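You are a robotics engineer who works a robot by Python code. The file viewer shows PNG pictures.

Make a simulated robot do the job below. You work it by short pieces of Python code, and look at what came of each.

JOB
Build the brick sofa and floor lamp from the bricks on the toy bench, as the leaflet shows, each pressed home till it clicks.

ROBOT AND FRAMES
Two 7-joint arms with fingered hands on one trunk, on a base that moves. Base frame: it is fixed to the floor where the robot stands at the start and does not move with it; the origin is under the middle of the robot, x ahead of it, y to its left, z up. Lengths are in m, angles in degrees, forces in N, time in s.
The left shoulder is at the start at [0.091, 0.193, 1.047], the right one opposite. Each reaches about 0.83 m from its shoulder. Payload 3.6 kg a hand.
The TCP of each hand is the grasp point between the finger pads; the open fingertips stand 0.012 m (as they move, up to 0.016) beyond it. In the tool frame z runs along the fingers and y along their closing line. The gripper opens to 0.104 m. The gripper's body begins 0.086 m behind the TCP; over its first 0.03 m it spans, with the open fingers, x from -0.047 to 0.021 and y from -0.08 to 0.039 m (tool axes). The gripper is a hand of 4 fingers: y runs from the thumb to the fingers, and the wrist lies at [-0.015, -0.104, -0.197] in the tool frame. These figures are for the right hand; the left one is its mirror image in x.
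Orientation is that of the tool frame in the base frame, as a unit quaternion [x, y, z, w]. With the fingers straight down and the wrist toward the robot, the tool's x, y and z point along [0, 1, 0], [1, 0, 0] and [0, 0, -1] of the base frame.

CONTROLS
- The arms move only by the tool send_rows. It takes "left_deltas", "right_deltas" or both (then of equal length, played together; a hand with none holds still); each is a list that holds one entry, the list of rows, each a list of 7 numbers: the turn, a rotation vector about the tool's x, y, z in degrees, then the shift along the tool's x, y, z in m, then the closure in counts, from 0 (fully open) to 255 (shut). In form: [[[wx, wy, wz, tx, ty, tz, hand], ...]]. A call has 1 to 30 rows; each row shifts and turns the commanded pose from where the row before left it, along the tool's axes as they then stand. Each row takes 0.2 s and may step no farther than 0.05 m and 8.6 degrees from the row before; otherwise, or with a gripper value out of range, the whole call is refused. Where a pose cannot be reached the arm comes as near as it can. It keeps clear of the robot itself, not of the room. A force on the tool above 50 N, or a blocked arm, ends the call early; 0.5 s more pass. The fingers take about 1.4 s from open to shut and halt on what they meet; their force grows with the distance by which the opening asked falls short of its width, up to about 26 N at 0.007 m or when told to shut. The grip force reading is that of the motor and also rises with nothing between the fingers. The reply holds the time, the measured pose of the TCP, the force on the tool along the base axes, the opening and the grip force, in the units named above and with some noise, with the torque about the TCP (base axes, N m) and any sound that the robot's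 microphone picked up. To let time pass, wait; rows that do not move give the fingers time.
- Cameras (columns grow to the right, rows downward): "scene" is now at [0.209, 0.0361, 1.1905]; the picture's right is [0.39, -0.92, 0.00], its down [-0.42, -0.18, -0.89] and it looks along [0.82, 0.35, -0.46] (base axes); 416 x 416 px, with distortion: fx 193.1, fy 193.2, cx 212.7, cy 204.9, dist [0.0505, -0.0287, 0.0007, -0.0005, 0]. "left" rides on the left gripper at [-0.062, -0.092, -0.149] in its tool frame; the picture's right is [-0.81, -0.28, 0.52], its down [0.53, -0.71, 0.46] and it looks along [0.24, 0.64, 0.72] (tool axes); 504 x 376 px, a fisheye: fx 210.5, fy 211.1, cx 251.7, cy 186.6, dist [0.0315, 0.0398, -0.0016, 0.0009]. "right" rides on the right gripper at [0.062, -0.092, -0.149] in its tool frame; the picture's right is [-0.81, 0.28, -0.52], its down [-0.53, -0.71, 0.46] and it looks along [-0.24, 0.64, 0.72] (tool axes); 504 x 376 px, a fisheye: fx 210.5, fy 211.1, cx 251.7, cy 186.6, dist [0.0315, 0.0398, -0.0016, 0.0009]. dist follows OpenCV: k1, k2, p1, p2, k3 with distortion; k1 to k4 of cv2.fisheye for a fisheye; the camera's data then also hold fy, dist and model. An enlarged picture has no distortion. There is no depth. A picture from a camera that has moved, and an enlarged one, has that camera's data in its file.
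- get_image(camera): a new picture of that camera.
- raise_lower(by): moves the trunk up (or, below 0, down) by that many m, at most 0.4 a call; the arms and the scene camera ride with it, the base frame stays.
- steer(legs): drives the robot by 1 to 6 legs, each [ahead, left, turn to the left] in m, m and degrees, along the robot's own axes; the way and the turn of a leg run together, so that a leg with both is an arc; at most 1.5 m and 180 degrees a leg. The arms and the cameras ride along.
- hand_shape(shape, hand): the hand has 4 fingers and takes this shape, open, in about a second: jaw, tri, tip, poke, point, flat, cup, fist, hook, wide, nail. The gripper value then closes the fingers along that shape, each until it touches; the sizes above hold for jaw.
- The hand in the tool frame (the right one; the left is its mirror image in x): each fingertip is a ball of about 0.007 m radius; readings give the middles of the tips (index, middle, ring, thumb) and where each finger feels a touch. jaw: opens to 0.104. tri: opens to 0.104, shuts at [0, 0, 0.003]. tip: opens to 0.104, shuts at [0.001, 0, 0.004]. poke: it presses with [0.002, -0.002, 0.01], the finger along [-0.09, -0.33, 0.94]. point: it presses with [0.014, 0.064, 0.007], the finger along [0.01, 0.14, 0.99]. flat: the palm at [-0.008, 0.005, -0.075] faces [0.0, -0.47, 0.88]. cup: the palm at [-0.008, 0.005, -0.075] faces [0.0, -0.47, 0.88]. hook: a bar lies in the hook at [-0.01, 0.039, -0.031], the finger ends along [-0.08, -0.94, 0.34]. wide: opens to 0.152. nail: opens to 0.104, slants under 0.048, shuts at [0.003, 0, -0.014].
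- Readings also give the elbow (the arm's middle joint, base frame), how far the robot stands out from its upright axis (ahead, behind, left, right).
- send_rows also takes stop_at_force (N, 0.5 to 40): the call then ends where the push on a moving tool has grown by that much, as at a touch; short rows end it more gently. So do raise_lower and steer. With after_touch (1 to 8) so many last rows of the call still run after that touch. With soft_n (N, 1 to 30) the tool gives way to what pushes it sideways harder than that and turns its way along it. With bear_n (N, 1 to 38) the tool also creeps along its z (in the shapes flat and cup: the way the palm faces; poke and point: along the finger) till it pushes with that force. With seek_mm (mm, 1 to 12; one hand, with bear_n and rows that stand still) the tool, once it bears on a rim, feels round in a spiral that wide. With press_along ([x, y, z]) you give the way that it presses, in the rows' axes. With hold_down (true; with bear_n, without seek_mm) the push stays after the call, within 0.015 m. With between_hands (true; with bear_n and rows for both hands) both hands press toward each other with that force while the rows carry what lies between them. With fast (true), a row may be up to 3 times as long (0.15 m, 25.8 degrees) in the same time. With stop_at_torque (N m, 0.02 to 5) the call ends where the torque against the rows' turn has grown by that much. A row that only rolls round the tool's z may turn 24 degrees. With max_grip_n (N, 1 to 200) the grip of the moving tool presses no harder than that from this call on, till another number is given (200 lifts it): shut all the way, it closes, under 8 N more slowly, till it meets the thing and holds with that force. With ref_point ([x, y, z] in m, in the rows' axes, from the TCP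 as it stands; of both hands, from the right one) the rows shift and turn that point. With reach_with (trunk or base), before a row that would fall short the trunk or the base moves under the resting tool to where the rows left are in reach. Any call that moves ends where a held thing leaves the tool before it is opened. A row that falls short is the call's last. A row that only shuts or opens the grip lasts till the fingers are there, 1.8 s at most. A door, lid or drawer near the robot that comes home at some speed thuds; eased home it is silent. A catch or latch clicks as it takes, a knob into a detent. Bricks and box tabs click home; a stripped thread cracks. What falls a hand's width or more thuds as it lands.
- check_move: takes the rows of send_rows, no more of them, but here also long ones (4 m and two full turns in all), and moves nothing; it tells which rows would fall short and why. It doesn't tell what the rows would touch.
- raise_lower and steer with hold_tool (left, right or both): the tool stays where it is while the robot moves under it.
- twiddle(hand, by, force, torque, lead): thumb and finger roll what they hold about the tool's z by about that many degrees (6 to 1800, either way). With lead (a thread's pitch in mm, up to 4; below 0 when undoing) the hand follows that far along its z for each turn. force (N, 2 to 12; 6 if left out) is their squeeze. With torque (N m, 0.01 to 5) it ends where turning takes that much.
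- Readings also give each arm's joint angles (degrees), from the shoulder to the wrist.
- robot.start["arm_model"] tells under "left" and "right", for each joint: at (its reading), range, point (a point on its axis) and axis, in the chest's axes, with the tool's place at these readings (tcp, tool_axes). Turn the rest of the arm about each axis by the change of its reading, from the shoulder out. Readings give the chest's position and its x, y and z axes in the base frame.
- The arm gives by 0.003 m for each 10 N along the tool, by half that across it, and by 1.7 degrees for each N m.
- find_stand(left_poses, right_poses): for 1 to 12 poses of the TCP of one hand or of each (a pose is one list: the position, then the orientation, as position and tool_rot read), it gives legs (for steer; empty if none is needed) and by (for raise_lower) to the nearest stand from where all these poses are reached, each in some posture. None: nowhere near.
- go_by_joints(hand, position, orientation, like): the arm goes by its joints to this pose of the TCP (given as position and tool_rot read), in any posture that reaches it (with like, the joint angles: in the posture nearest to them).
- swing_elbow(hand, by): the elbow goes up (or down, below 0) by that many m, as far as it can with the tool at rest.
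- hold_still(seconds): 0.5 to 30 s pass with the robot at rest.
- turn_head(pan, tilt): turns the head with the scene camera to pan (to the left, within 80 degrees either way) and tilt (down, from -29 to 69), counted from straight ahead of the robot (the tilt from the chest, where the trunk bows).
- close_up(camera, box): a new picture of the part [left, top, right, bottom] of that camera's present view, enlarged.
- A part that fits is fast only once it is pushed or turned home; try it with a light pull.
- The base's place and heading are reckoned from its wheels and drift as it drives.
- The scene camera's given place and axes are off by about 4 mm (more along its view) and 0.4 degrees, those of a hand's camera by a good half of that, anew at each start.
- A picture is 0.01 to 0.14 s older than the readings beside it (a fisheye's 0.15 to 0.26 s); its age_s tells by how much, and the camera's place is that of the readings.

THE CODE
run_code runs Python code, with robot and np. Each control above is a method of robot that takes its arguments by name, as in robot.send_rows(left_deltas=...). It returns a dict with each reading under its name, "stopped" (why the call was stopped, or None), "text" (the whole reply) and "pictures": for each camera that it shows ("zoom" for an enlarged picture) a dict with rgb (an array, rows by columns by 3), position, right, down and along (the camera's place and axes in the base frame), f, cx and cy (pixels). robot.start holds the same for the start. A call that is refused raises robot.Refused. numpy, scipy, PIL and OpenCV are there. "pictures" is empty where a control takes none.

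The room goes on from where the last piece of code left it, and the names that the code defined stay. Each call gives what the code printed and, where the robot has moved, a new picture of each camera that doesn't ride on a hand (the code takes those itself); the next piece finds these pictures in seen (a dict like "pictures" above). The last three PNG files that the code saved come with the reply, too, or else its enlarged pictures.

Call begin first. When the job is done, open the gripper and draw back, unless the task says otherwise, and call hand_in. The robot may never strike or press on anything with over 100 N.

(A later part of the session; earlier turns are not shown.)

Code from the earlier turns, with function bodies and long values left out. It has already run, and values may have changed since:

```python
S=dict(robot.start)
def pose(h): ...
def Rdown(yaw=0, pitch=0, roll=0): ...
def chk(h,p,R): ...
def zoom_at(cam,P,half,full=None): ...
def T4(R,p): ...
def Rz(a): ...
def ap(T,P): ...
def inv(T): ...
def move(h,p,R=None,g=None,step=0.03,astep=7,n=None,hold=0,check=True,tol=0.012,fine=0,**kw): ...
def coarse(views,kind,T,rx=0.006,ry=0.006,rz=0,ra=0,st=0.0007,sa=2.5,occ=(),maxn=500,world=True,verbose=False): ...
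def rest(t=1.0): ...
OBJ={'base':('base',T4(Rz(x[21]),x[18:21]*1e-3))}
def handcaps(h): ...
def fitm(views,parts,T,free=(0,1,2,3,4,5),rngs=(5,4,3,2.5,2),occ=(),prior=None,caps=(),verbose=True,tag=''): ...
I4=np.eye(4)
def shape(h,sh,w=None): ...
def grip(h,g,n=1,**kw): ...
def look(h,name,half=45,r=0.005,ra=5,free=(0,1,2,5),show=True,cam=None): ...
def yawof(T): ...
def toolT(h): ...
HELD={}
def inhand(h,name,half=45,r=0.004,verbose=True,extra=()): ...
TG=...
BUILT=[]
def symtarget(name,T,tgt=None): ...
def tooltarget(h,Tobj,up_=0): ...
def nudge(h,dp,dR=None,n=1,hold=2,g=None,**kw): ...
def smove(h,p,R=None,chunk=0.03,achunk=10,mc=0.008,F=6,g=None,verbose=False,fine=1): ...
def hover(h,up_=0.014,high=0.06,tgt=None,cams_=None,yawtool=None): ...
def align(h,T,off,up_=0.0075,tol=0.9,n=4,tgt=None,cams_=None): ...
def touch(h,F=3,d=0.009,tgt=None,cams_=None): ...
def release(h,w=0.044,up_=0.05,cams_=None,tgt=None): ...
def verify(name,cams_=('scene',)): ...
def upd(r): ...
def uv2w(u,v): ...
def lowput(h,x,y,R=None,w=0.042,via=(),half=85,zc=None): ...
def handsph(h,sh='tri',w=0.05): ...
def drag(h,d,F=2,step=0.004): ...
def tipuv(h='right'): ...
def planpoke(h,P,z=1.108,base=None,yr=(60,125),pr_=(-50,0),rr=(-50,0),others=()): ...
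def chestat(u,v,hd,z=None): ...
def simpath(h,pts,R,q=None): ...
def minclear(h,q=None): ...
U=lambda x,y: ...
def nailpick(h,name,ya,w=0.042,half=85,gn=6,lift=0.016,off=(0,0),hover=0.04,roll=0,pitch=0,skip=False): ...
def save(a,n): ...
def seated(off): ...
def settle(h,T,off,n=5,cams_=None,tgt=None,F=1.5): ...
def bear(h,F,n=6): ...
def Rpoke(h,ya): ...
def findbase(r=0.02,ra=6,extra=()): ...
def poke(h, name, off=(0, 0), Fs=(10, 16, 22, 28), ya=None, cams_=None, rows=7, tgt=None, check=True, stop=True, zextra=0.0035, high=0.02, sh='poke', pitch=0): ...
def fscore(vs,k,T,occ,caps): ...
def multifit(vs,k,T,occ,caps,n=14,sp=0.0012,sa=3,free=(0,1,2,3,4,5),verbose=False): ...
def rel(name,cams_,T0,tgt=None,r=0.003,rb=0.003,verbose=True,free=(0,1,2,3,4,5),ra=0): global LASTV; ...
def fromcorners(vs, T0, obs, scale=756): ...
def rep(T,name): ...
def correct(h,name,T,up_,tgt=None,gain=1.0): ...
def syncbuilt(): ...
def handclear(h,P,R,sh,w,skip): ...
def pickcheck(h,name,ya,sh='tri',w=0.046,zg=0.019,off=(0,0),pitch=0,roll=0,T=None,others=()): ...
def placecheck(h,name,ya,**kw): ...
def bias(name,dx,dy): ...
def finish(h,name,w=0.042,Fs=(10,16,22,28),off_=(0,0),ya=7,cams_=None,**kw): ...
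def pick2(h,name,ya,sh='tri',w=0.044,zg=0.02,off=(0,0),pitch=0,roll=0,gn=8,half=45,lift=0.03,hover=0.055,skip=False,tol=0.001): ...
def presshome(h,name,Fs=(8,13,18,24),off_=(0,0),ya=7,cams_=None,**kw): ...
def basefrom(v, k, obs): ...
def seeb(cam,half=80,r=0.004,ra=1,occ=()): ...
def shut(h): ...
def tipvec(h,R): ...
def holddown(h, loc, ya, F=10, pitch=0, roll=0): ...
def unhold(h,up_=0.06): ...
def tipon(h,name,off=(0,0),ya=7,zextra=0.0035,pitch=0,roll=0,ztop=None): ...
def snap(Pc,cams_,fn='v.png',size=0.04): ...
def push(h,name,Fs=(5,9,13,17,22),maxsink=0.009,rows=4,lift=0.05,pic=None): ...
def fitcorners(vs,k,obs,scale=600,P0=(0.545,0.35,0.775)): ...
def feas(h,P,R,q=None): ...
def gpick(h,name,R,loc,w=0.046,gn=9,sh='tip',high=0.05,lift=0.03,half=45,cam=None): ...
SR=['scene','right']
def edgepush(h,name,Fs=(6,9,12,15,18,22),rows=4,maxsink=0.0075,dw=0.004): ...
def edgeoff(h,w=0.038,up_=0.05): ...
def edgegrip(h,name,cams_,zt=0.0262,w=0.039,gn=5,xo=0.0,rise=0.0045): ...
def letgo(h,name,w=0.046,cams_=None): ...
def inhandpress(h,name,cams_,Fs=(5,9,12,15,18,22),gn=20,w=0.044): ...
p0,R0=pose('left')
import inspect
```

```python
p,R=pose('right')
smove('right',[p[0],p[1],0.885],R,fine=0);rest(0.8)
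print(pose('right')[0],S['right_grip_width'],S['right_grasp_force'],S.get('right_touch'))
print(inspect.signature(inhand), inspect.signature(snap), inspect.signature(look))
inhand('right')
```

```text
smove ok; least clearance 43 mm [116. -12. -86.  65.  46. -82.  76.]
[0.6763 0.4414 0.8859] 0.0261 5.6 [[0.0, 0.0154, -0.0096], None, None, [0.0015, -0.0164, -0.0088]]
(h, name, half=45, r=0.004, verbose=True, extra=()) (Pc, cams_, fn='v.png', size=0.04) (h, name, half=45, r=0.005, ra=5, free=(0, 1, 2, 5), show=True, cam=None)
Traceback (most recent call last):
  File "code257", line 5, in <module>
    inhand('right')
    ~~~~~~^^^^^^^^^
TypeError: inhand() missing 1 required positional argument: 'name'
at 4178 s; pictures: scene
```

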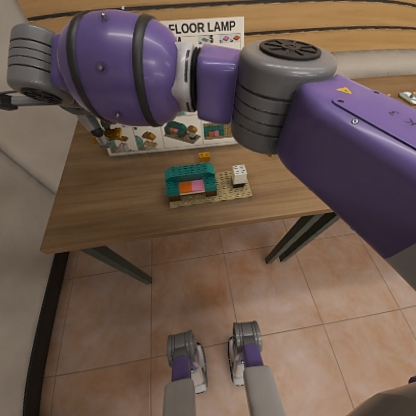

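```python
r=inhand('right','yplate')
print(r)
print(HELD)
print(OBJ['base'][1], TG['yplate'], TG['yslopeA'], TG['yslopeB'])
snap(toolT('right')[:3,3],['right'],size=0.04)
```

```text
coarse 0.45 0.0 [0.8 0.8 0. ]
  yplate n [140] med 0.17 inl 0.91 dx [-1.   -1.04 -1.11 -2.17  2.7  -1.13]
yplate p [674.2 442.5 890.1] yaw 97.30 tilt [-3.04  6.22] in tool [ 1.4 -1.9 -4.2]
{'position': array([0.5733, 0.4883, 1.0348]), 'right': array([ 0.3866, -0.7587,  0.5243]), 'down': array([-0.6269, -0.6332, -0.4539]), 'along': array([ 0.6764, -0.1532, -0.7204]), 'f': 1116.4, 'cx': 231.7, 'cy': 71.3, 'age_s': 0.257, 'rgb': array([[[54, 71, 62],
        [55, 72, 64],
        [55, 71, 63],
        ...,
        [42, 41, 34],
        [42, 40, 34],
        [43, 40, 34]],

       [[54, 72, 63],
        [54, 72, 63],
        [54, 72, 63],
        ...,
        [43, 43, 36],
        [43, 42, 36],
        [42, 40, 34]],

       [[53, 72, 63],
        [54, 73, 64],
        [55, 73, 64],
        ...,
        [42, 41, 35],
        [41, 40, 34],
        [39, 38, 32]],

       ...,

       [[95, 77, 59],
        [94, 76, 58],
        [93, 76, 57],
        ...,
        [72, 68, 55],
        [74, 71, 58],
        [74, 72, 58]],

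       [[94, 77, 58],
        [94, 77, 58],
        [94, 77, 58],
        ...,
        [75, 71, 58],
        [74, 73, 59],
        [75, 75, 60]],

       [[94, 78, 59],
        [93, 76, 57],
        [94, 77, 58],
        ...,
        [75, 72, 58],
        [76, 74, 60],
        [77, 76, 61]]], shape=(504, 504, 3), dtype=uint8), '_raw': (array([0.5749, 0.4898, 1.0336]), array([[ 0.3896, -0.7583,  0.5228],
       [-0.6266, -0.6342, -0.453 ],
       [ 0.675 , -0.1511, -0.7222]])), 'cam': 'right', '_g': array([[[122.0536, 139.0387, 130.7022],
        [122.3778, 139.0789, 131.0288],
        [122.3463, 138.1218, 130.26  ],
        ...,
        [109.4547, 108.387 , 100.1914],
        [108.9896, 107.0125,  99.2408],
        [109.0573, 106.3279,  98.7936]],

       [[121.7886, 139.3677, 130.9308],
        [122.1264, 139.4357, 131.1479],
        [122.3972, 138.6663, 130.5997],
        ...,
        [109.3376, 108.4185, 100.5656],
        [108.6106, 107.101 ,  99.5015],
        [108.1598, 106.0883,  98.6116]],

       [[121.605 , 139.5706, 131.1178],
        [122.1141, 139.7472, 131.393 ],
        [122.7655, 139.2173, 131.1234],
        ...,
        [108.5324, 107.7304, 100.6943],
        [107.5996, 106.4744,  99.4637],
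        [106.7852, 105.378 ,  98.3006]],

       ...,

       [[158.4745, 143.7116, 126.0732],
        [158.2843, 143.5627, 125.8204],
        [158.0758, 143.2923, 125.5575],
        ...,
        [140.36  , 136.3935, 123.9253],
        [140.8356, 138.0724, 125.0875],
        [141.2143, 139.1934, 125.759 ]],

       [[158.4317, 144.0047, 126.2229],
        [158.2775, 143.7522, 125.9156],
        [158.207 , 143.4821, 125.7603],
        ...,
        [141.3821, 137.9887, 125.1251],
        [141.8204, 139.8178, 126.5266],
        [142.1899, 141.032 , 127.3169]],

       [[158.2589, 144.2312, 126.2877],
        [158.1585, 143.8498, 125.8811],
        [158.3239, 143.6804, 125.925 ],
        ...,
        [142.0339, 139.048 , 125.7892],
        [142.6174, 140.8259, 127.3245],
        [143.1008, 142.0663, 128.2124]]], shape=(504, 504, 3), dtype=float32), '_gy': array([[[-0.1436,  0.214 ,  0.147 ],
        [-0.0598,  0.2711,  0.1751],
        [ 0.1521,  0.3871,  0.3188],
        ...,
        [-0.3113, -0.1953,  0.1498],
        [-0.472 , -0.1709,  0.0773],
        [-0.6665, -0.2376, -0.0679]],

       [[-0.0927,  0.1883,  0.1614],
        [ 0.0108,  0.2701,  0.2113],
        [ 0.2396,  0.4328,  0.3886],
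        ...,
        [-0.5306, -0.3776,  0.1346],
        [-0.6699, -0.3218,  0.0931],
        [-0.8449, -0.3546, -0.0269]],

       [[ 0.104 ,  0.0516,  0.1597],
        [ 0.1995,  0.1758,  0.2248],
        [ 0.3828,  0.4268,  0.4254],
        ...,
        [-0.8976, -0.6587,  0.0734],
        [-0.9281, -0.5144,  0.172 ],
        [-0.9959, -0.4503,  0.1743]],

       ...,

       [[ 0.0052,  0.155 ,  0.2679],
        [-0.0036,  0.0703,  0.1976],
        [ 0.0093, -0.0004,  0.1393],
        ...,
        [ 0.727 ,  1.2707,  0.9076],
        [ 0.733 ,  1.4967,  1.2046],
        [ 0.711 ,  1.6143,  1.3546]],

       [[-0.0477,  0.1804,  0.127 ],
        [-0.013 ,  0.1307,  0.1063],
        [ 0.0562,  0.1078,  0.1315],
        ...,
        [ 0.688 ,  1.1033,  0.7673],
        [ 0.7235,  1.2001,  0.9565],
        [ 0.7437,  1.2539,  1.0557]],

       [[-0.0764,  0.1556,  0.0618],
        [-0.0284,  0.1234,  0.0584],
        [ 0.0586,  0.127 ,  0.1118],
        ...,
        [ 0.5663,  0.8831,  0.5925],
        [ 0.6162,  0.9182,  0.7216],
        [ 0.6546,  0.9415,  0.7921]]], shape=(504, 504, 3), dtype=float32), '_gx': array([[[ 0.1242, -0.2668, -0.1014],
        [-0.1766, -0.8533, -0.6818],
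        [-1.3296, -2.4983, -2.3573],
        ...,
        [-1.0118, -1.6596, -1.5396],
        [-0.4265, -1.0432, -0.8353],
        [-0.1944, -0.7237, -0.5419]],

       [[ 0.208 , -0.2096, -0.0733],
        [-0.0288, -0.7667, -0.5959],
        [-1.1069, -2.4089, -2.2071],
        ...,
        [-1.1199, -1.5954, -1.5366],
        [-0.6041, -1.0643, -0.9441],
        [-0.3889, -0.7905, -0.687 ]],

       [[ 0.3312, -0.1031, -0.0016],
        [ 0.1556, -0.6088, -0.4545],
        [-0.8724, -2.2241, -1.9937],
        ...,
        [-1.1813, -1.4623, -1.4491],
        [-0.7409, -1.0201, -0.9967],
        [-0.5444, -0.7893, -0.7817]],

       ...,

       [[-0.0991, -0.1164, -0.1383],
        [-0.0904, -0.1647, -0.1223],
        [-0.0074, -0.2173, -0.0203],
        ...,
        [ 0.3904,  1.3461,  0.9727],
        [ 0.3592,  1.1556,  0.7704],
        [ 0.3089,  0.9239,  0.5867]],

       [[-0.0777, -0.1837, -0.1763],
        [-0.054 , -0.2229, -0.1428],
        [ 0.0159, -0.2824, -0.0379],
        ...,
        [ 0.4237,  1.5272,  1.2501],
        [ 0.3707,  1.2771,  0.9589],
        [ 0.3109,  1.0082,  0.7145]],

       [[-0.0296, -0.2158, -0.1796],
        [ 0.0135, -0.2373, -0.1178],
        [ 0.073 , -0.2902,  0.0008],
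        ...,
        [ 0.466 ,  1.5818,  1.4019],
        [ 0.4149,  1.3063,  1.0588],
        [ 0.3493,  1.0315,  0.785 ]]], shape=(504, 504, 3), dtype=float32)}
{'right': ('yplate', array([[ 0.9941,  0.0141,  0.108 ,  0.0014],
       [ 0.018 , -0.9992, -0.0359, -0.0019],
       [ 0.1074,  0.0376, -0.9935, -0.0042],
       [ 0.    ,  0.    ,  0.    ,  1.    ]]))}
[[ 0.1317  0.9913  0.0025  0.6121]
 [-0.9913  0.1317 -0.0006  0.2078]
 [-0.0009 -0.0024  1.      0.7598]
 [ 0.      0.      0.      1.    ]] [[1.     0.     0.     0.08  ]
 [0.     1.     0.     0.    ]
 [0.     0.     1.     0.0639]
 [0.     0.     0.     1.    ]] [[-1.     -0.      0.      0.064 ]
 [ 0.     -1.      0.      0.    ]
 [ 0.      0.      1.      0.0703]
 [ 0.      0.      0.      1.    ]] [[1.     0.     0.     0.096 ]
 [0.     1.     0.     0.    ]
 [0.     0.     1.     0.0703]
 [0.     0.     0.     1.    ]]
at 4178 s; pictures: look.png, v.png
```

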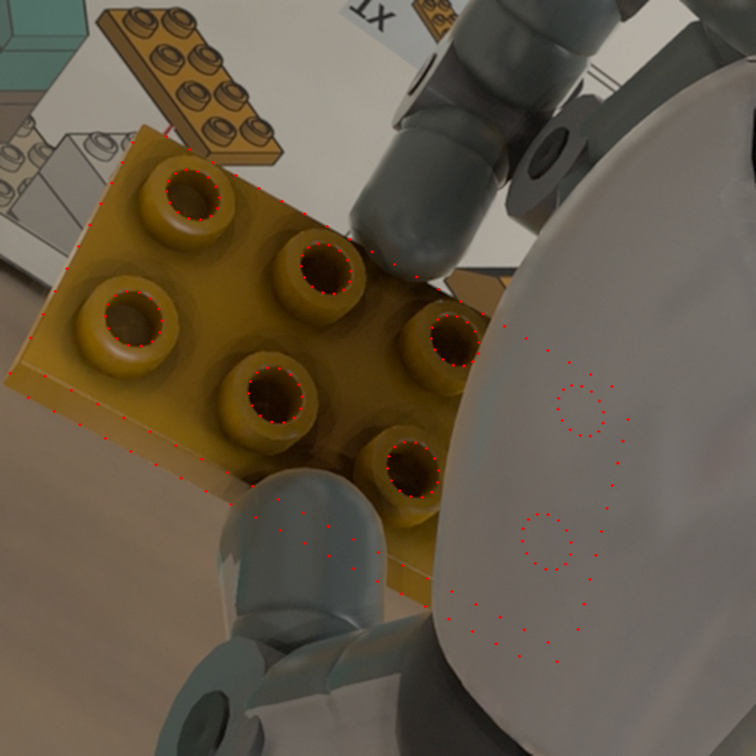

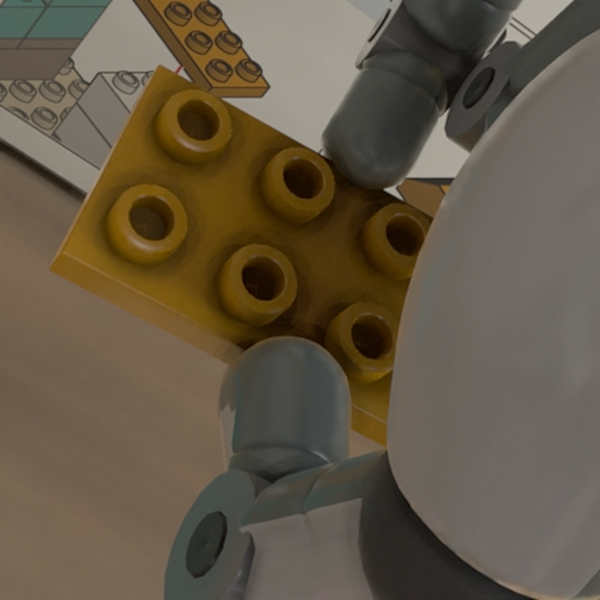

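```python
p,R=pose('right')
Tt=OBJ['base'][1]@TG['yplate'];print(Tt[:3,3])
smove('right',[0.64,0.26,0.89],Rdown(7.5),fine=0,chunk=0.05)
smove('right',[Tt[0,3],Tt[1,3],0.885],Rdown(7.5),fine=0,chunk=0.05);rest(0.8)
_=inhand('right','yplate')
findbase(0.004,1.5)
print(OBJ['base'][1][:3,3],yawof(OBJ['base'][1]))
snap(Tt[:3,3]+[0,0,0.02],SR,size=0.07)
```

```text
[0.6228 0.1284 0.8236]
smove ok; least clearance 100 mm [114.  24. -86. 111.  47. -90.  84.]
smove ok; least clearance 144 mm [112.  49. -84. 128.  48. -84.  78.]
coarse 0.47 2.5 [-0.8 -3.2  0. ]
  yplate n [143] med 0.24 inl 0.89 dx [-0.36  1.34  1.89  1.75  3.5  -1.83]
yplate p [622.6 127.3 893.7] yaw 97.23 tilt [-1.8   9.68] in tool [ 0.3 -0.1 -6.2]
  base moved [ 0.5 -0.  -0.2] turned 0.0
[0.6125 0.2077 0.7594] -82.38994882601591
at 4195 s; pictures: scene, look.png, base.png, v.png
```

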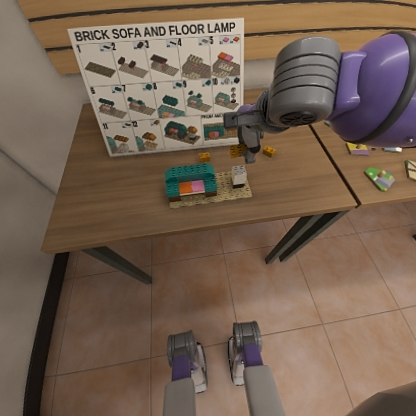

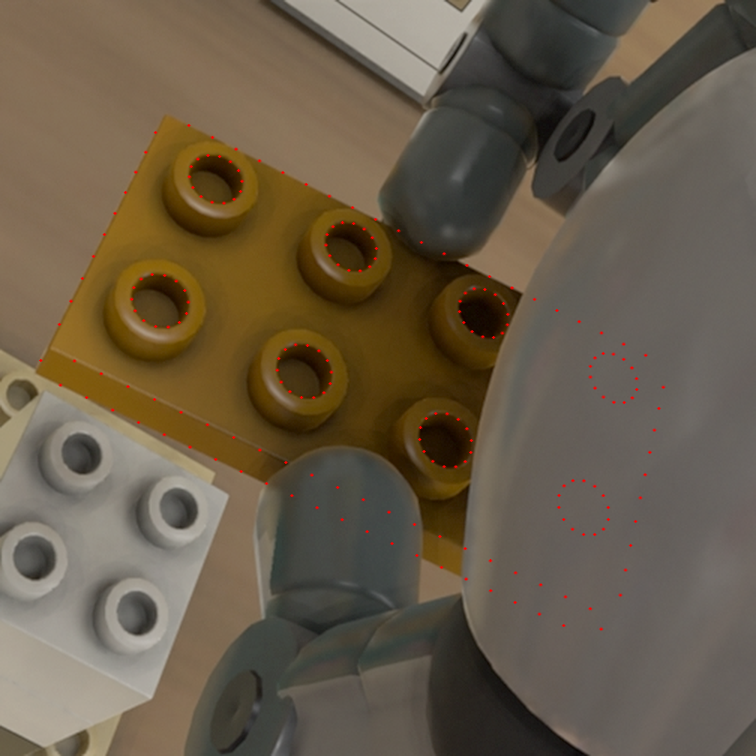

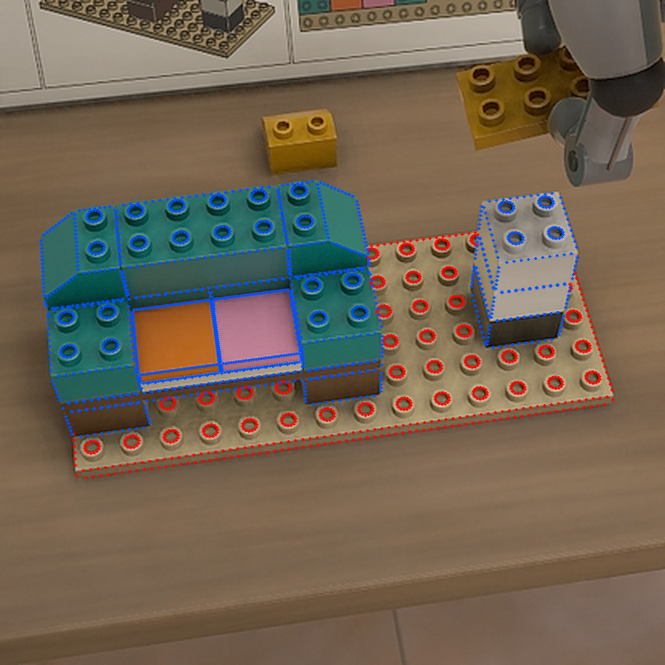

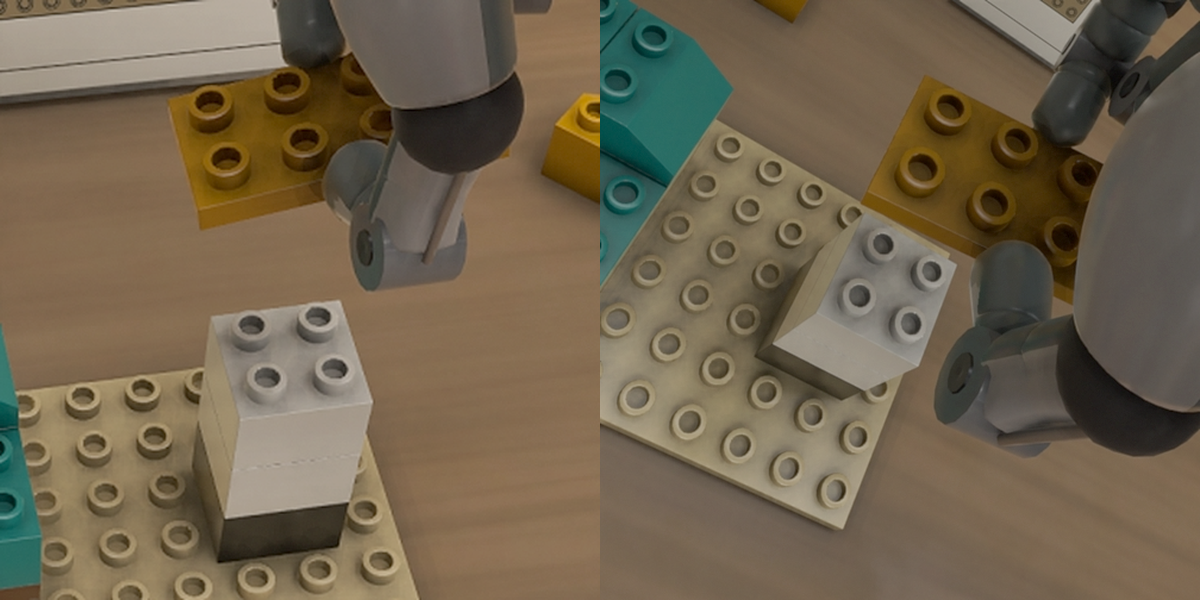

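```python
T,off=rel('yplate',SR,toolT('right')@HELD['right'][1],None,r=0.003,rb=0.003)
print(S['right_grip_width'],S['right_grasp_force'],S.get('right_touch'))
```

```text
  scene n [47, 1611] med 0.16 inl 0.95 dx [-0.06 -0.41  0.45  0.01  0.05 -0.02]
  right n [119, 1902] med 0.18 inl 0.94 dx [ 0.16 -0.25  1.51  0.05 -0.04  0.01]
  yplate n [118, 140] med 0.29 inl 0.95 dx [ 0.17 -0.14 -0.11 -0.3   0.02 -0.03]
yplate off(col,row,up) mm [ 1.09 -0.02 68.55] yaw -0.39 tilt [-9.9 -0.8] | base p [612.1 207.7 759.8] yaw -82.41 tilt [-0.01 -0.05]
0.0268 6.3 [[-0.0002, 0.0144, -0.0104], None, None, [0.0003, -0.0158, -0.0074]]
at 4195 s; pictures: rel.png
```

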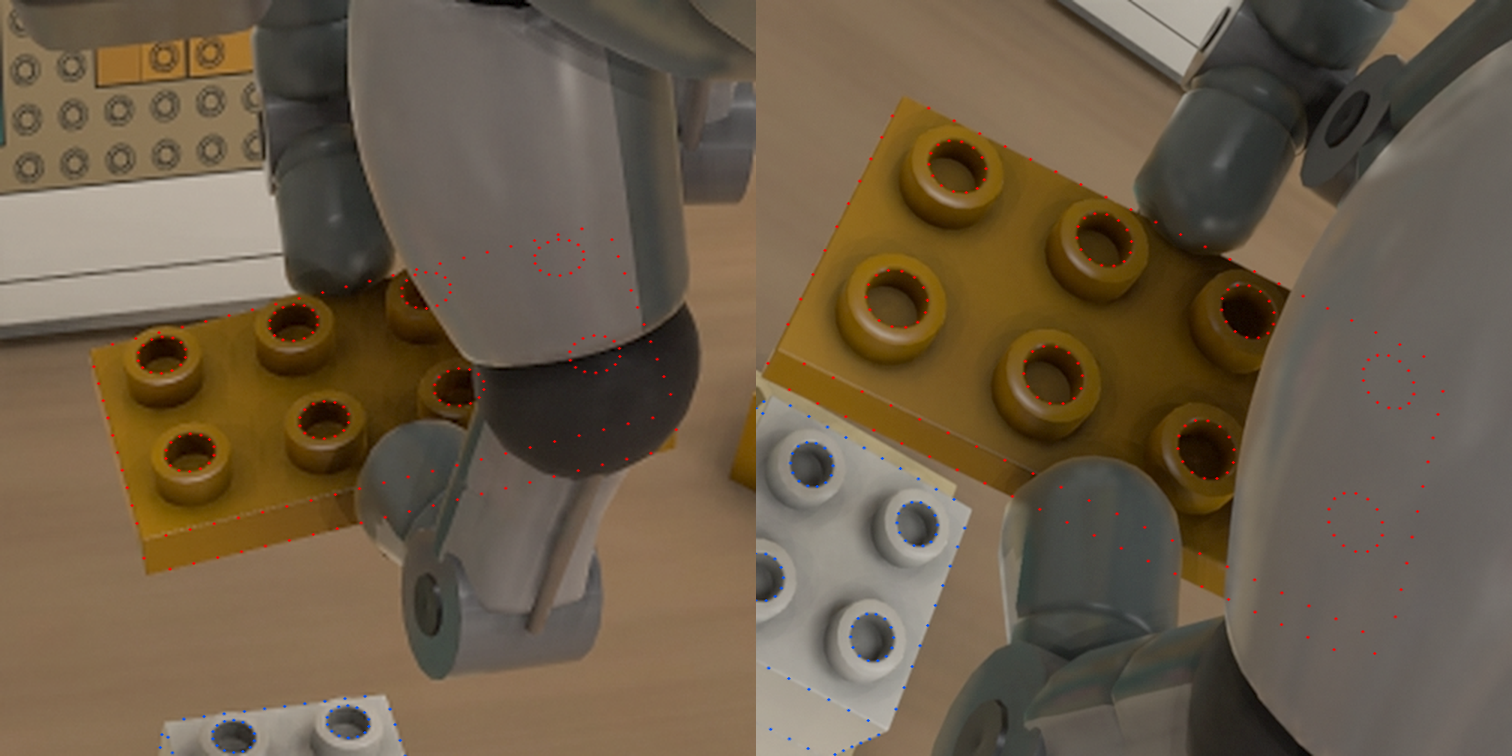

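```python
def flatmid(T,zm=0.0035):
    Pc=ap(T,[0,0,zm]);return T4(Rz(yawof(T)),Pc-[0,0,zm])
HELD['right']=('yplate',inv(toolT('right'))@flatmid(T))
p,R=tooltarget('right',symtarget('yplate',T),0.012)
print(p,pose('right')[0])
smove('right',p,R,fine=0,F=3);rest(0.8)
Tg=toolT('right')@inv(toolT('right'))@T;Tg[:3,3]=(toolT('right')@HELD['right'][1])[:3,3]
T,off=rel('yplate',SR,Tg,None,r=0.003,rb=0.003)
print(S['right_grip_width'],S['right_grasp_force'],S.get('right_touch'))
```

```text
[0.6228 0.1276 0.831 ] [0.6228 0.127  0.8875]
smove ok; least clearance 136 mm [106.  49. -89. 126.  39. -80.  80.]
  scene n [185, 1467] med 0.19 inl 0.96 dx [-0.02  0.36 -0.41 -0.1  -0.01 -0.03]
  right n [182, 1364] med 0.18 inl 0.97 dx [-0.26 -0.11  0.78  0.03  0.   -0.11]
  yplate n [121, 145] med 0.32 inl 0.94 dx [-0.03  0.08  0.78  0.04  1.13  0.59]
yplate off(col,row,up) mm [-1.14 -0.04 12.79] yaw 0.21 tilt [-11.    -0.85] | base p [612.5 207.8 759.4] yaw -82.44 tilt [ 0.09 -0.02]
0.0268 6.1 [[-0.0011, 0.0155, -0.0088], None, None, [-0.0022, -0.0158, -0.0077]]
at 4199 s; pictures: scene, rel.png
```

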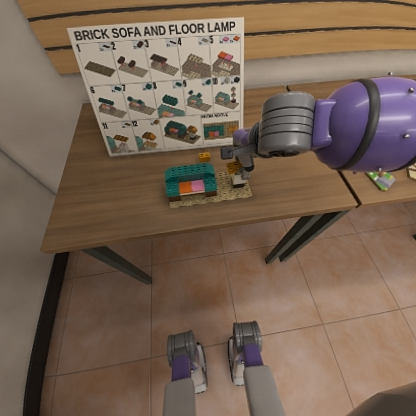

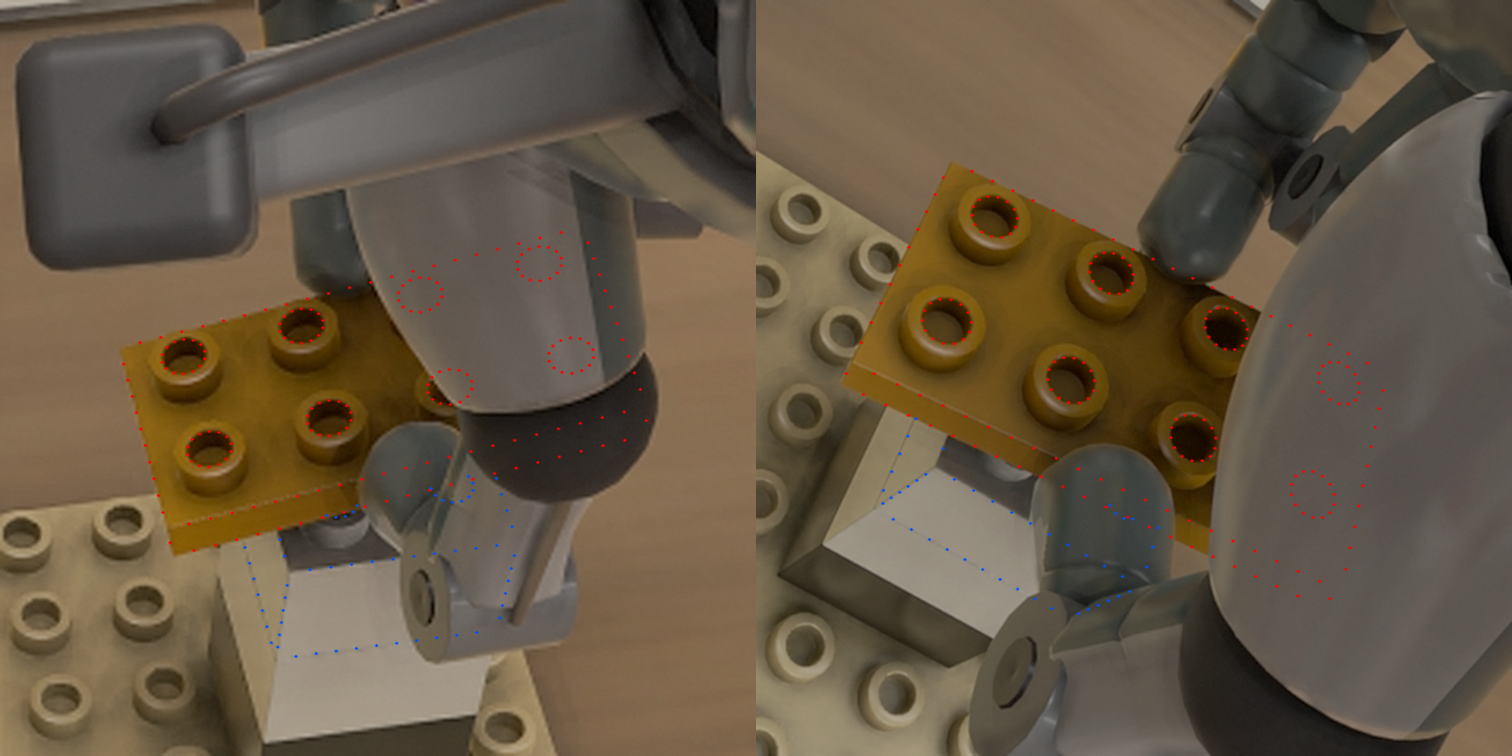

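```python
for i in range(3):
    Tf=flatmid(T);Tt=symtarget('yplate',Tf);e=Tt[:3,3]-Tf[:3,3];print('err',(e*1e3).round(2))
    if np.hypot(*e[:2])<0.0007 and i: break
    e[2]+=0.0085
    nudge('right',e*np.array([0.85,0.85,1.0]),n=2);rest(0.8)
    Tg=T.copy();Tg[:3,3]+=e
    T,off=rel('yplate',SR,Tg,None,r=0.003,rb=0.003,verbose=False)
HELD['right']=('yplate',inv(toolT('right'))@T)
```

```text
err [  0.31  -1.78 -12.72]
yplate off(col,row,up) mm [0.06 0.49 8.48] yaw 0.17 tilt [-11.12  -0.82] | base p [612.1 207.8 759.8] yaw -82.42 tilt [ 0.08 -0.04]
err [-0.37 -0.66 -8.41]
yplate off(col,row,up) mm [ 2.25 -0.78  8.42] yaw 0.14 tilt [-11.2   -0.92] | base p [612.1 207.8 759.8] yaw -82.42 tilt [ 0.09 -0.04]
err [ 0.6   1.67 -8.35]
yplate off(col,row,up) mm [ 0.68 -0.46  8.25] yaw 0.17 tilt [-11.09  -0.84] | base p [612.2 207.8 759.8] yaw -82.42 tilt [ 0.1  -0.05]
at 4204 s; pictures: scene, rel.png
```

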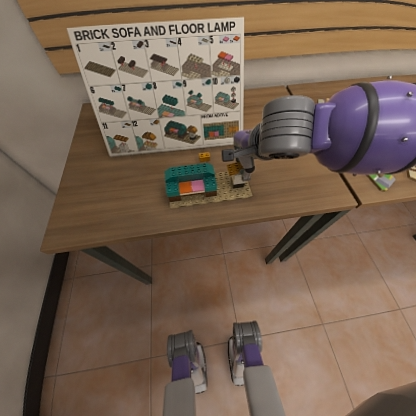

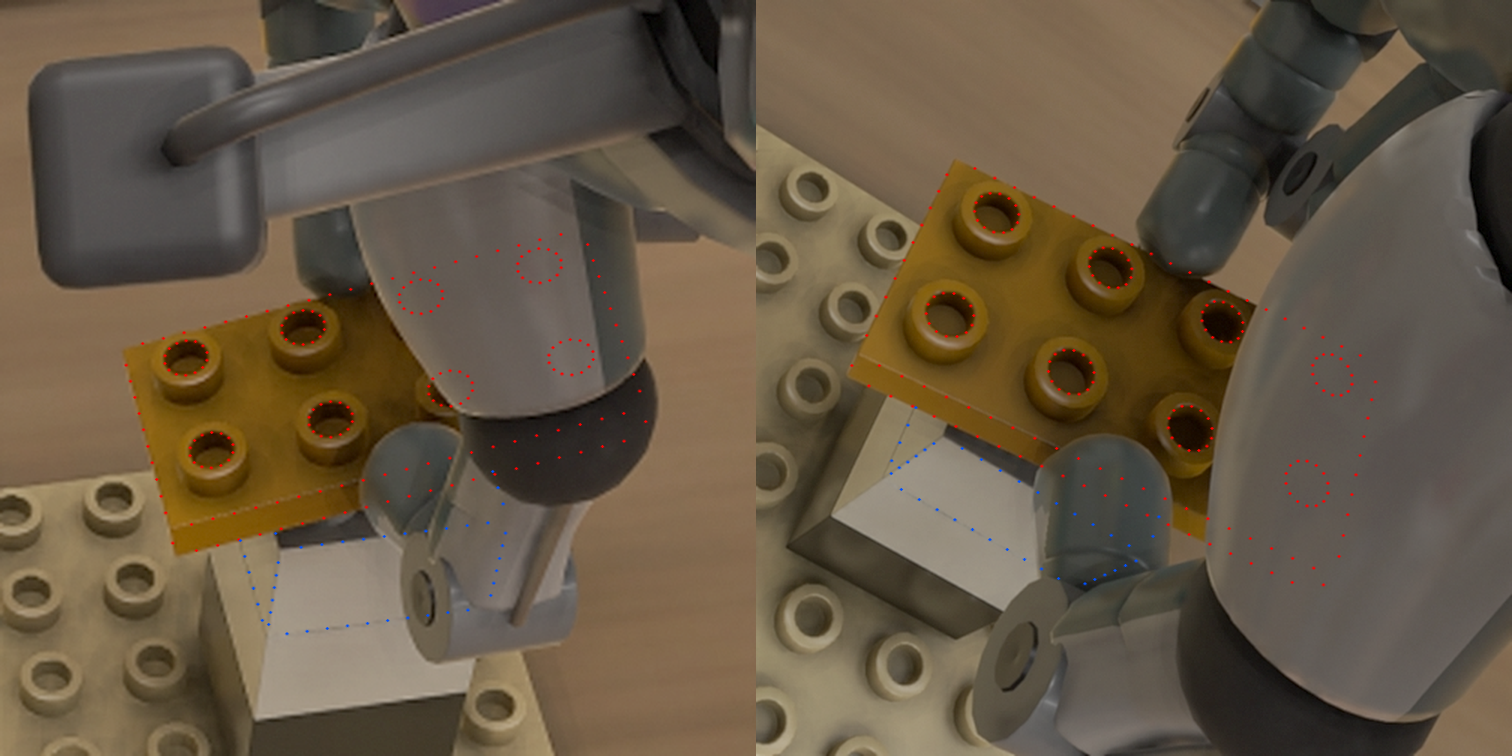

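```python
r=nudge('right',[0,0,-0.009],n=9,hold=0,stop_at_force=2);rest(0.8);print('touch',bool(r['stopped']),S['right_mean force'],r.get('heard'),pose('right')[0])
Tg=toolT('right')@HELD['right'][1]
Tg=flatmid(Tg)
T,off=rel('yplate',SR,Tg,None,r=0.003,rb=0.003)
HELD['right']=('yplate',inv(toolT('right'))@T)
print(S['right_grip_width'],S['right_grasp_force'],S.get('right_touch'))
```

```text
touch True [-0.04, -0.52, 0.45] None [0.6224 0.128  0.8218]
  scene n [222, 1439] med 0.18 inl 0.96 dx [-0.33 -0.16  0.09  0.01  0.01 -0.  ]
  right n [241, 1288] med 0.19 inl 0.98 dx [ 0.19 -0.15  0.05  0.13  0.07 -0.07]
  yplate n [125, 150] med 0.26 inl 0.95 dx [-0.33 -0.61 -0.09 -0.56  1.99 -0.08]
yplate off(col,row,up) mm [-0.08  0.18  3.33] yaw 0.10 tilt [-2.06 -0.64] | base p [611.9 208.1 759.9] yaw -82.42 tilt [ 0.09 -0.06]
0.0273 6.5 [[0.0002, 0.0166, -0.0095], None, None, [-0.0002, -0.0158, -0.0087]]
at 4207 s; pictures: scene, rel.png
```

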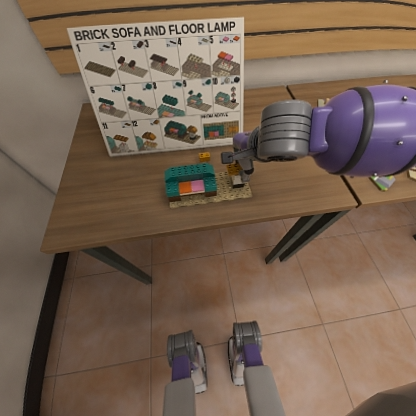

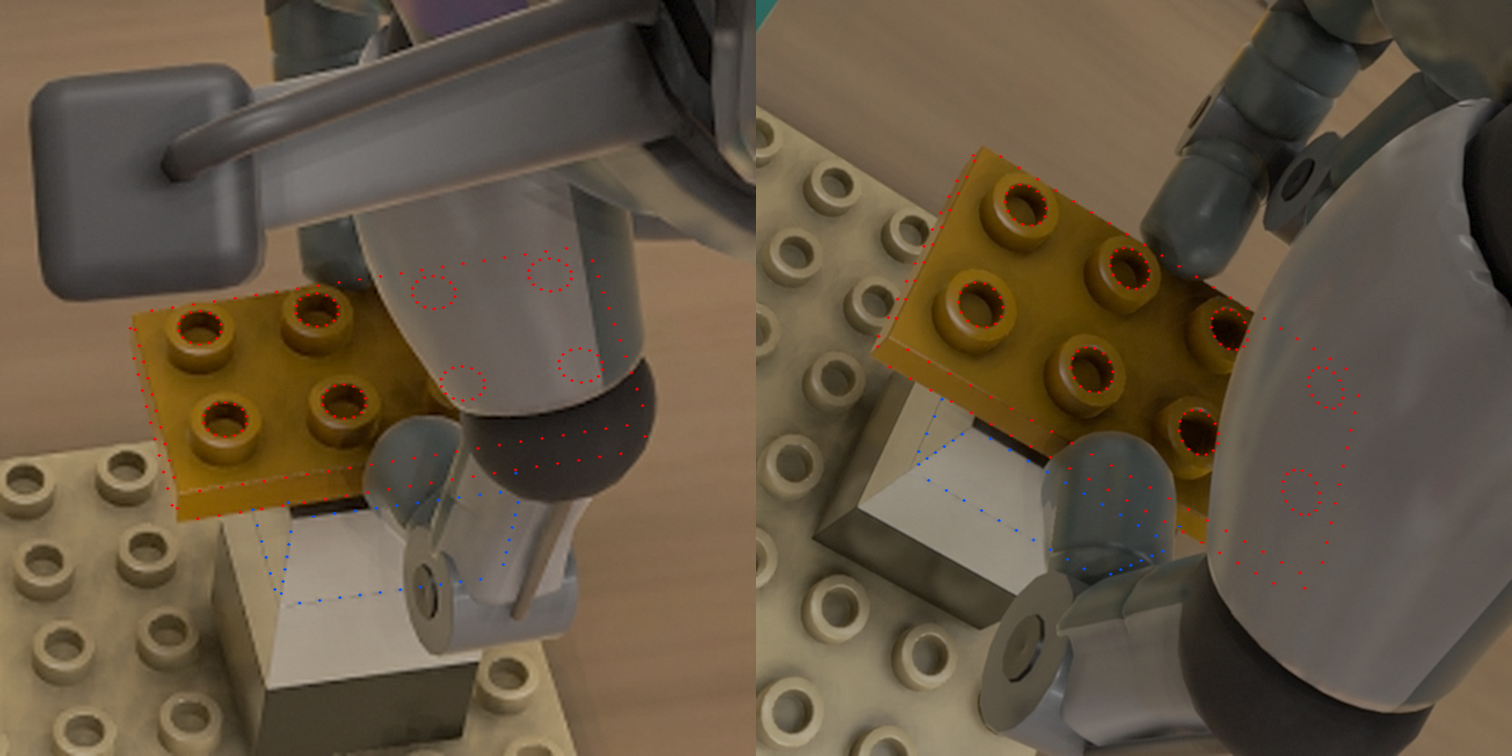

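```python
bear('right',1.5,5);bear('right',2.5,5);rest(0.8)
T,off=rel('yplate',SR,T,None,r=0.002,rb=0.002,verbose=False)
print(S['right_grip_width'],S['right_grasp_force'],S.get('right_touch'))
if seated(off):
    bear('right',1,4)
    T,off=release('right',w=0.036,cams_=SR)
```

```text
bear 1.5 dz -0.2 [-0.08, -0.74, 1.7] None None 0.0273
bear 2.5 dz 0.0 [0.22, -0.27, 2.19] None None 0.0273
yplate off(col,row,up) mm [-0.06  0.14  3.32] yaw 0.11 tilt [-1.48 -0.65] | base p [612.  208.2 759.7] yaw -82.42 tilt [ 0.09 -0.05]
0.0273 5.9 [[-0.0011, 0.0158, -0.0093], None, None, [-0.0011, -0.0167, -0.0086]]
bear 1 dz 0.1 [0.1, 0.08, 1.07] None None 0.0273
None None
yplate off(col,row,up) mm [-0.    0.02  3.3 ] yaw 0.05 tilt [-1.31 -0.63] | base p [612.  208.2 759.7] yaw -82.42 tilt [ 0.09 -0.03]
at 4216 s; pictures: scene, rel.png
```

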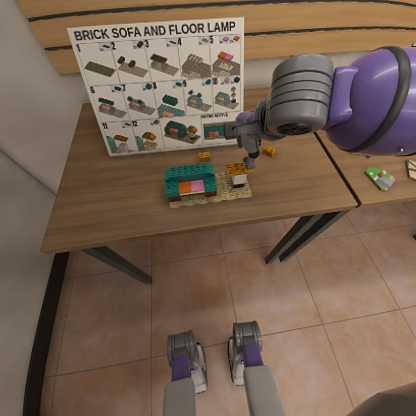

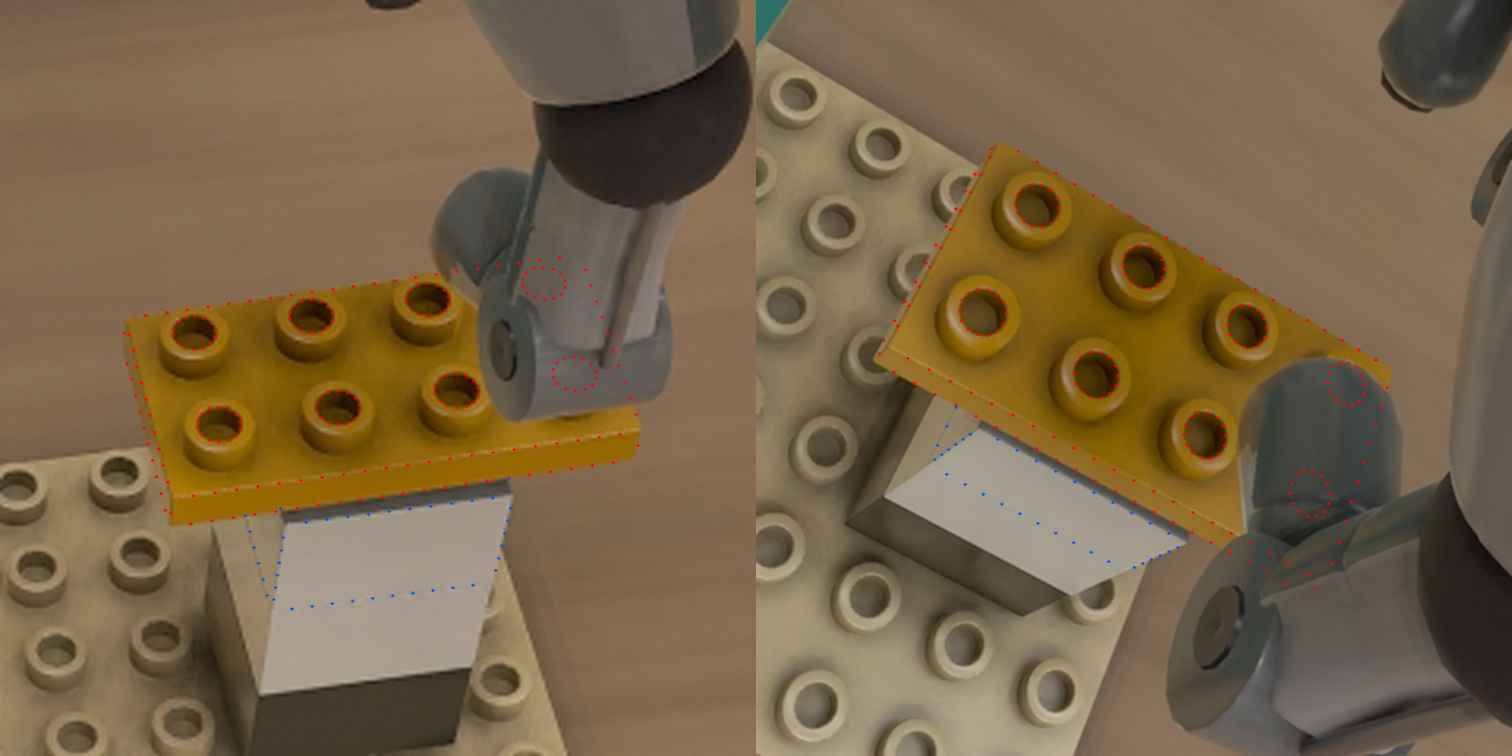

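```python
print(pose('right')[0])
shape('right','tri',0.039)
print(S['right_grip_width'],S.get('right_tips'))
T=OBJ['yplate'][1];R=Rdown(yawof(OBJ['base'][1])+90)
P=T[:3,3]-R@np.array([0.0,-0.0003,0.014])
print(P,pose('right')[0])
smove('right',P+[0,0,0.012],R,F=3);rest(0.8)
def centre(h,name,zt,xo=0.0,n=4,yo=-0.0003):
    T=OBJ[name][1]
    for i in range(n):
        OBJ[name]=(OBJ[name][0],T);v=zoom_at(h,ap(T,[0,0,0.006]),45);k=OBJ[name][0]
        Tn=coarse([v],k,T,0.004,0.004,0,0,st=0.0007);Tn=fitm([v],[(k,I4)],Tn,free=(0,1,2),caps=handcaps(h),prior=[0,0,2,0,0,0],verbose=False)
        a=ap(inv(toolT(h)),Tn[:3,3]);print('  in tool',(a*1e3).round(1));e=pose(h)[1]@(a-[xo,yo,zt])
        if (np.hypot(*e[:2])<0.0011 and abs(e[2])<0.0008) or i==n-1: break
        nudge(h,e*0.65,hold=1,stop_at_force=2);rest(0.8)
    return a
_=centre('right','yplate',0.026,n=3)
snap(T[:3,3],SR,size=0.05)
```

```text
[0.623  0.1276 0.8712]
0.0392 None
[0.6229 0.1289 0.8409] [0.623  0.1276 0.8712]
smove ok; least clearance 146 mm [108.  49. -87. 127.  42. -82.  79.]
  in tool [-0.4 -1.9 24.9]
  in tool [-1.4 -1.4 24.1]
  in tool [ 0.3 -0.8 25.8]
at 4224 s; pictures: scene, v.png
```

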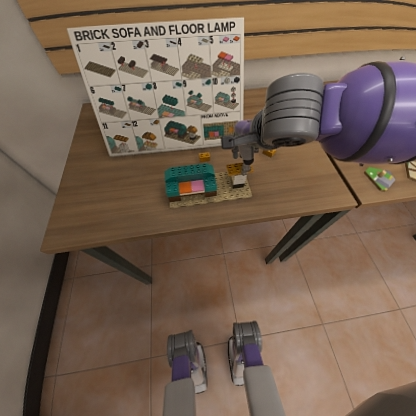

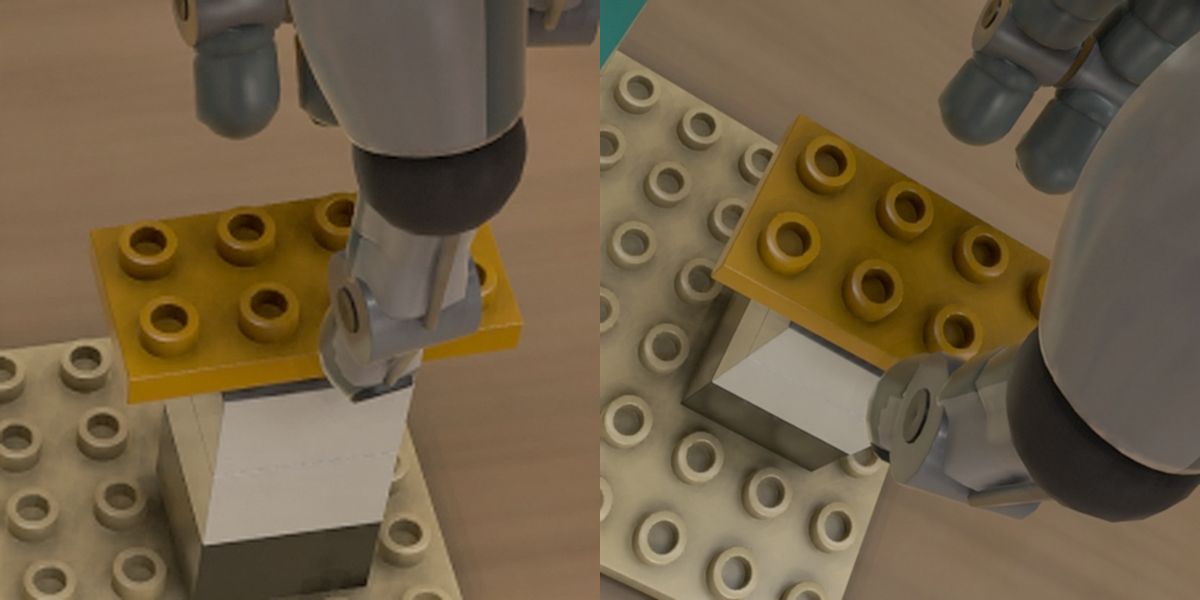

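```python
r=nudge('right',[0,0,-0.0115],n=8,hold=1,stop_at_force=2);rest(0.8);print(r['stopped'])
a=centre('right','yplate',0.0143,n=4)
grip('right',255,max_grip_n=5);rest(0.8);print(S['right_grip_width'],S['right_grasp_force'],S.get('right_touch'),S['right_mean force'])
T,off=rel('yplate',SR,OBJ['yplate'][1],None,verbose=False)
```

```text
None
  in tool [ 0.2 -1.3 13. ]
  in tool [ 0.1  0.6 13.7]
0.0193 4.9 [[0.0093, 0.0114, 0.0072], [-0.0061, 0.0128, 0.0109], None, [-0.0015, -0.0138, 0.0066]] [0.51, 0.39, 2.76]
yplate off(col,row,up) mm [-0.1   0.03  3.14] yaw 0.21 tilt [-0.06 -0.26] | base p [609.6 207.7 760. ] yaw -83.28 tilt [ 0.09 -0.06]
at 4231 s; pictures: scene, rel.png
```

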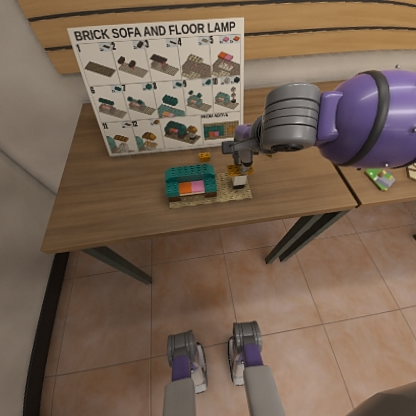

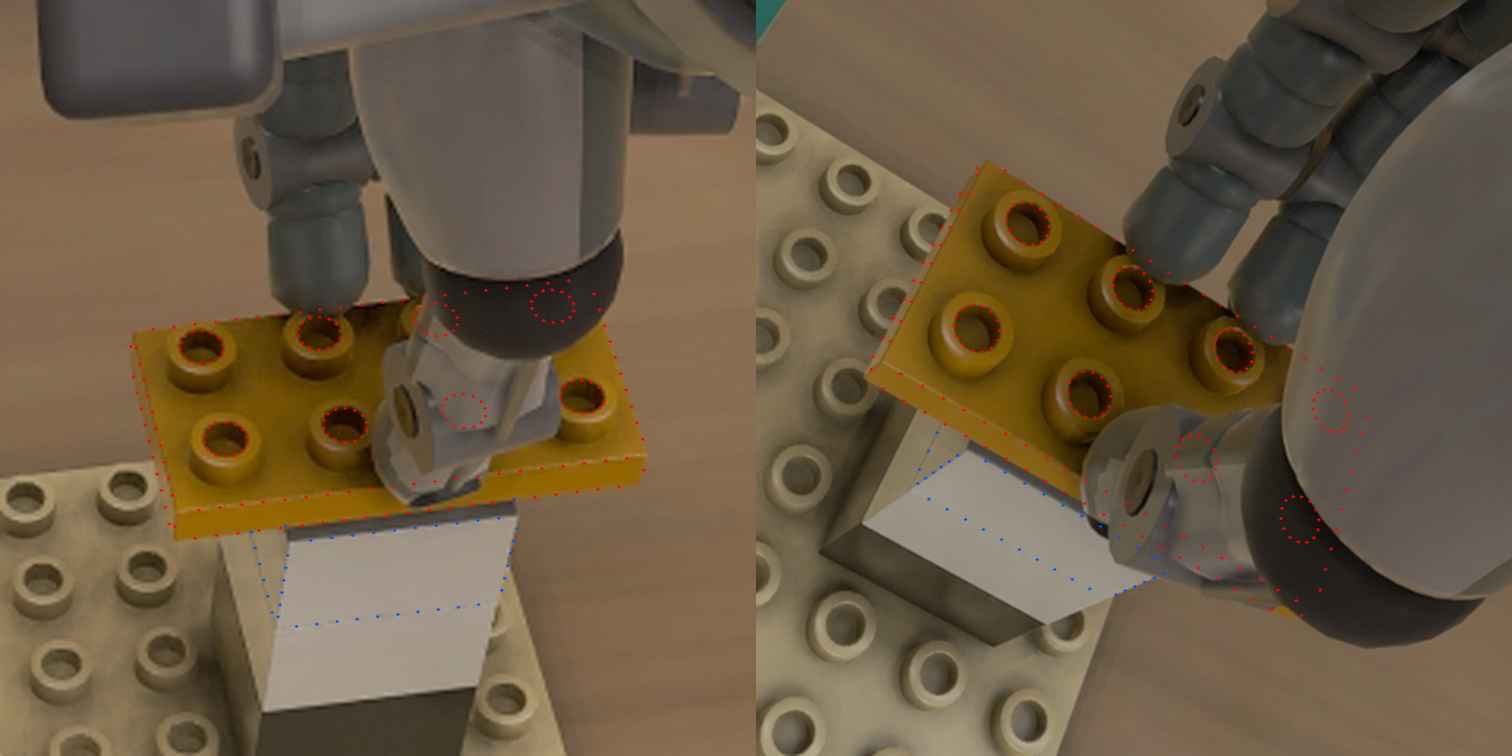

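```python
ok=edgepush('right','yplate',Fs=(6,9,12,15,18))
rest(0.8)
T,off=rel('yplate',SR,OBJ['yplate'][1],None,verbose=False,r=0.004,rb=0.004)
print(ok)
```

```text
bear 6 dz -0.4 [1.22, -0.34, 4.96] None None 0.0192
      [[0.0088, 0.0112, 0.0068], [-0.0061, 0.0131, 0.0106], None, [-0.0022, -0.0148, 0.0078]] 5.1
bear 9 dz -1.9 [1.33, -0.74, 7.54] None None 0.0192
      [[0.0098, 0.0107, 0.007], [-0.0053, 0.0138, 0.0114], None, [-0.0024, -0.0145, 0.0079]] 5.3
bear 12 dz -1.0 [1.08, -0.93, 9.53] None None 0.0192
      [[0.0092, 0.0115, 0.0068], [-0.007, 0.0131, 0.0103], None, [-0.0015, -0.0158, 0.0074]] 4.5
bear 15 dz -2.5 [0.12, -0.13, 13.33] click None 0.0193
      [[0.0094, 0.0095, 0.0062], [-0.0062, 0.0129, 0.0102], None, [-0.001, -0.017, 0.0085]] 4.9
yplate off(col,row,up) mm [-0.1   0.02 -0.02] yaw 0.27 tilt [ 0.05 -0.51] | base p [609.7 207.8 759.9] yaw -83.29 tilt [ 0.11 -0.05]
True
at 4235 s; pictures: scene, rel.png
```

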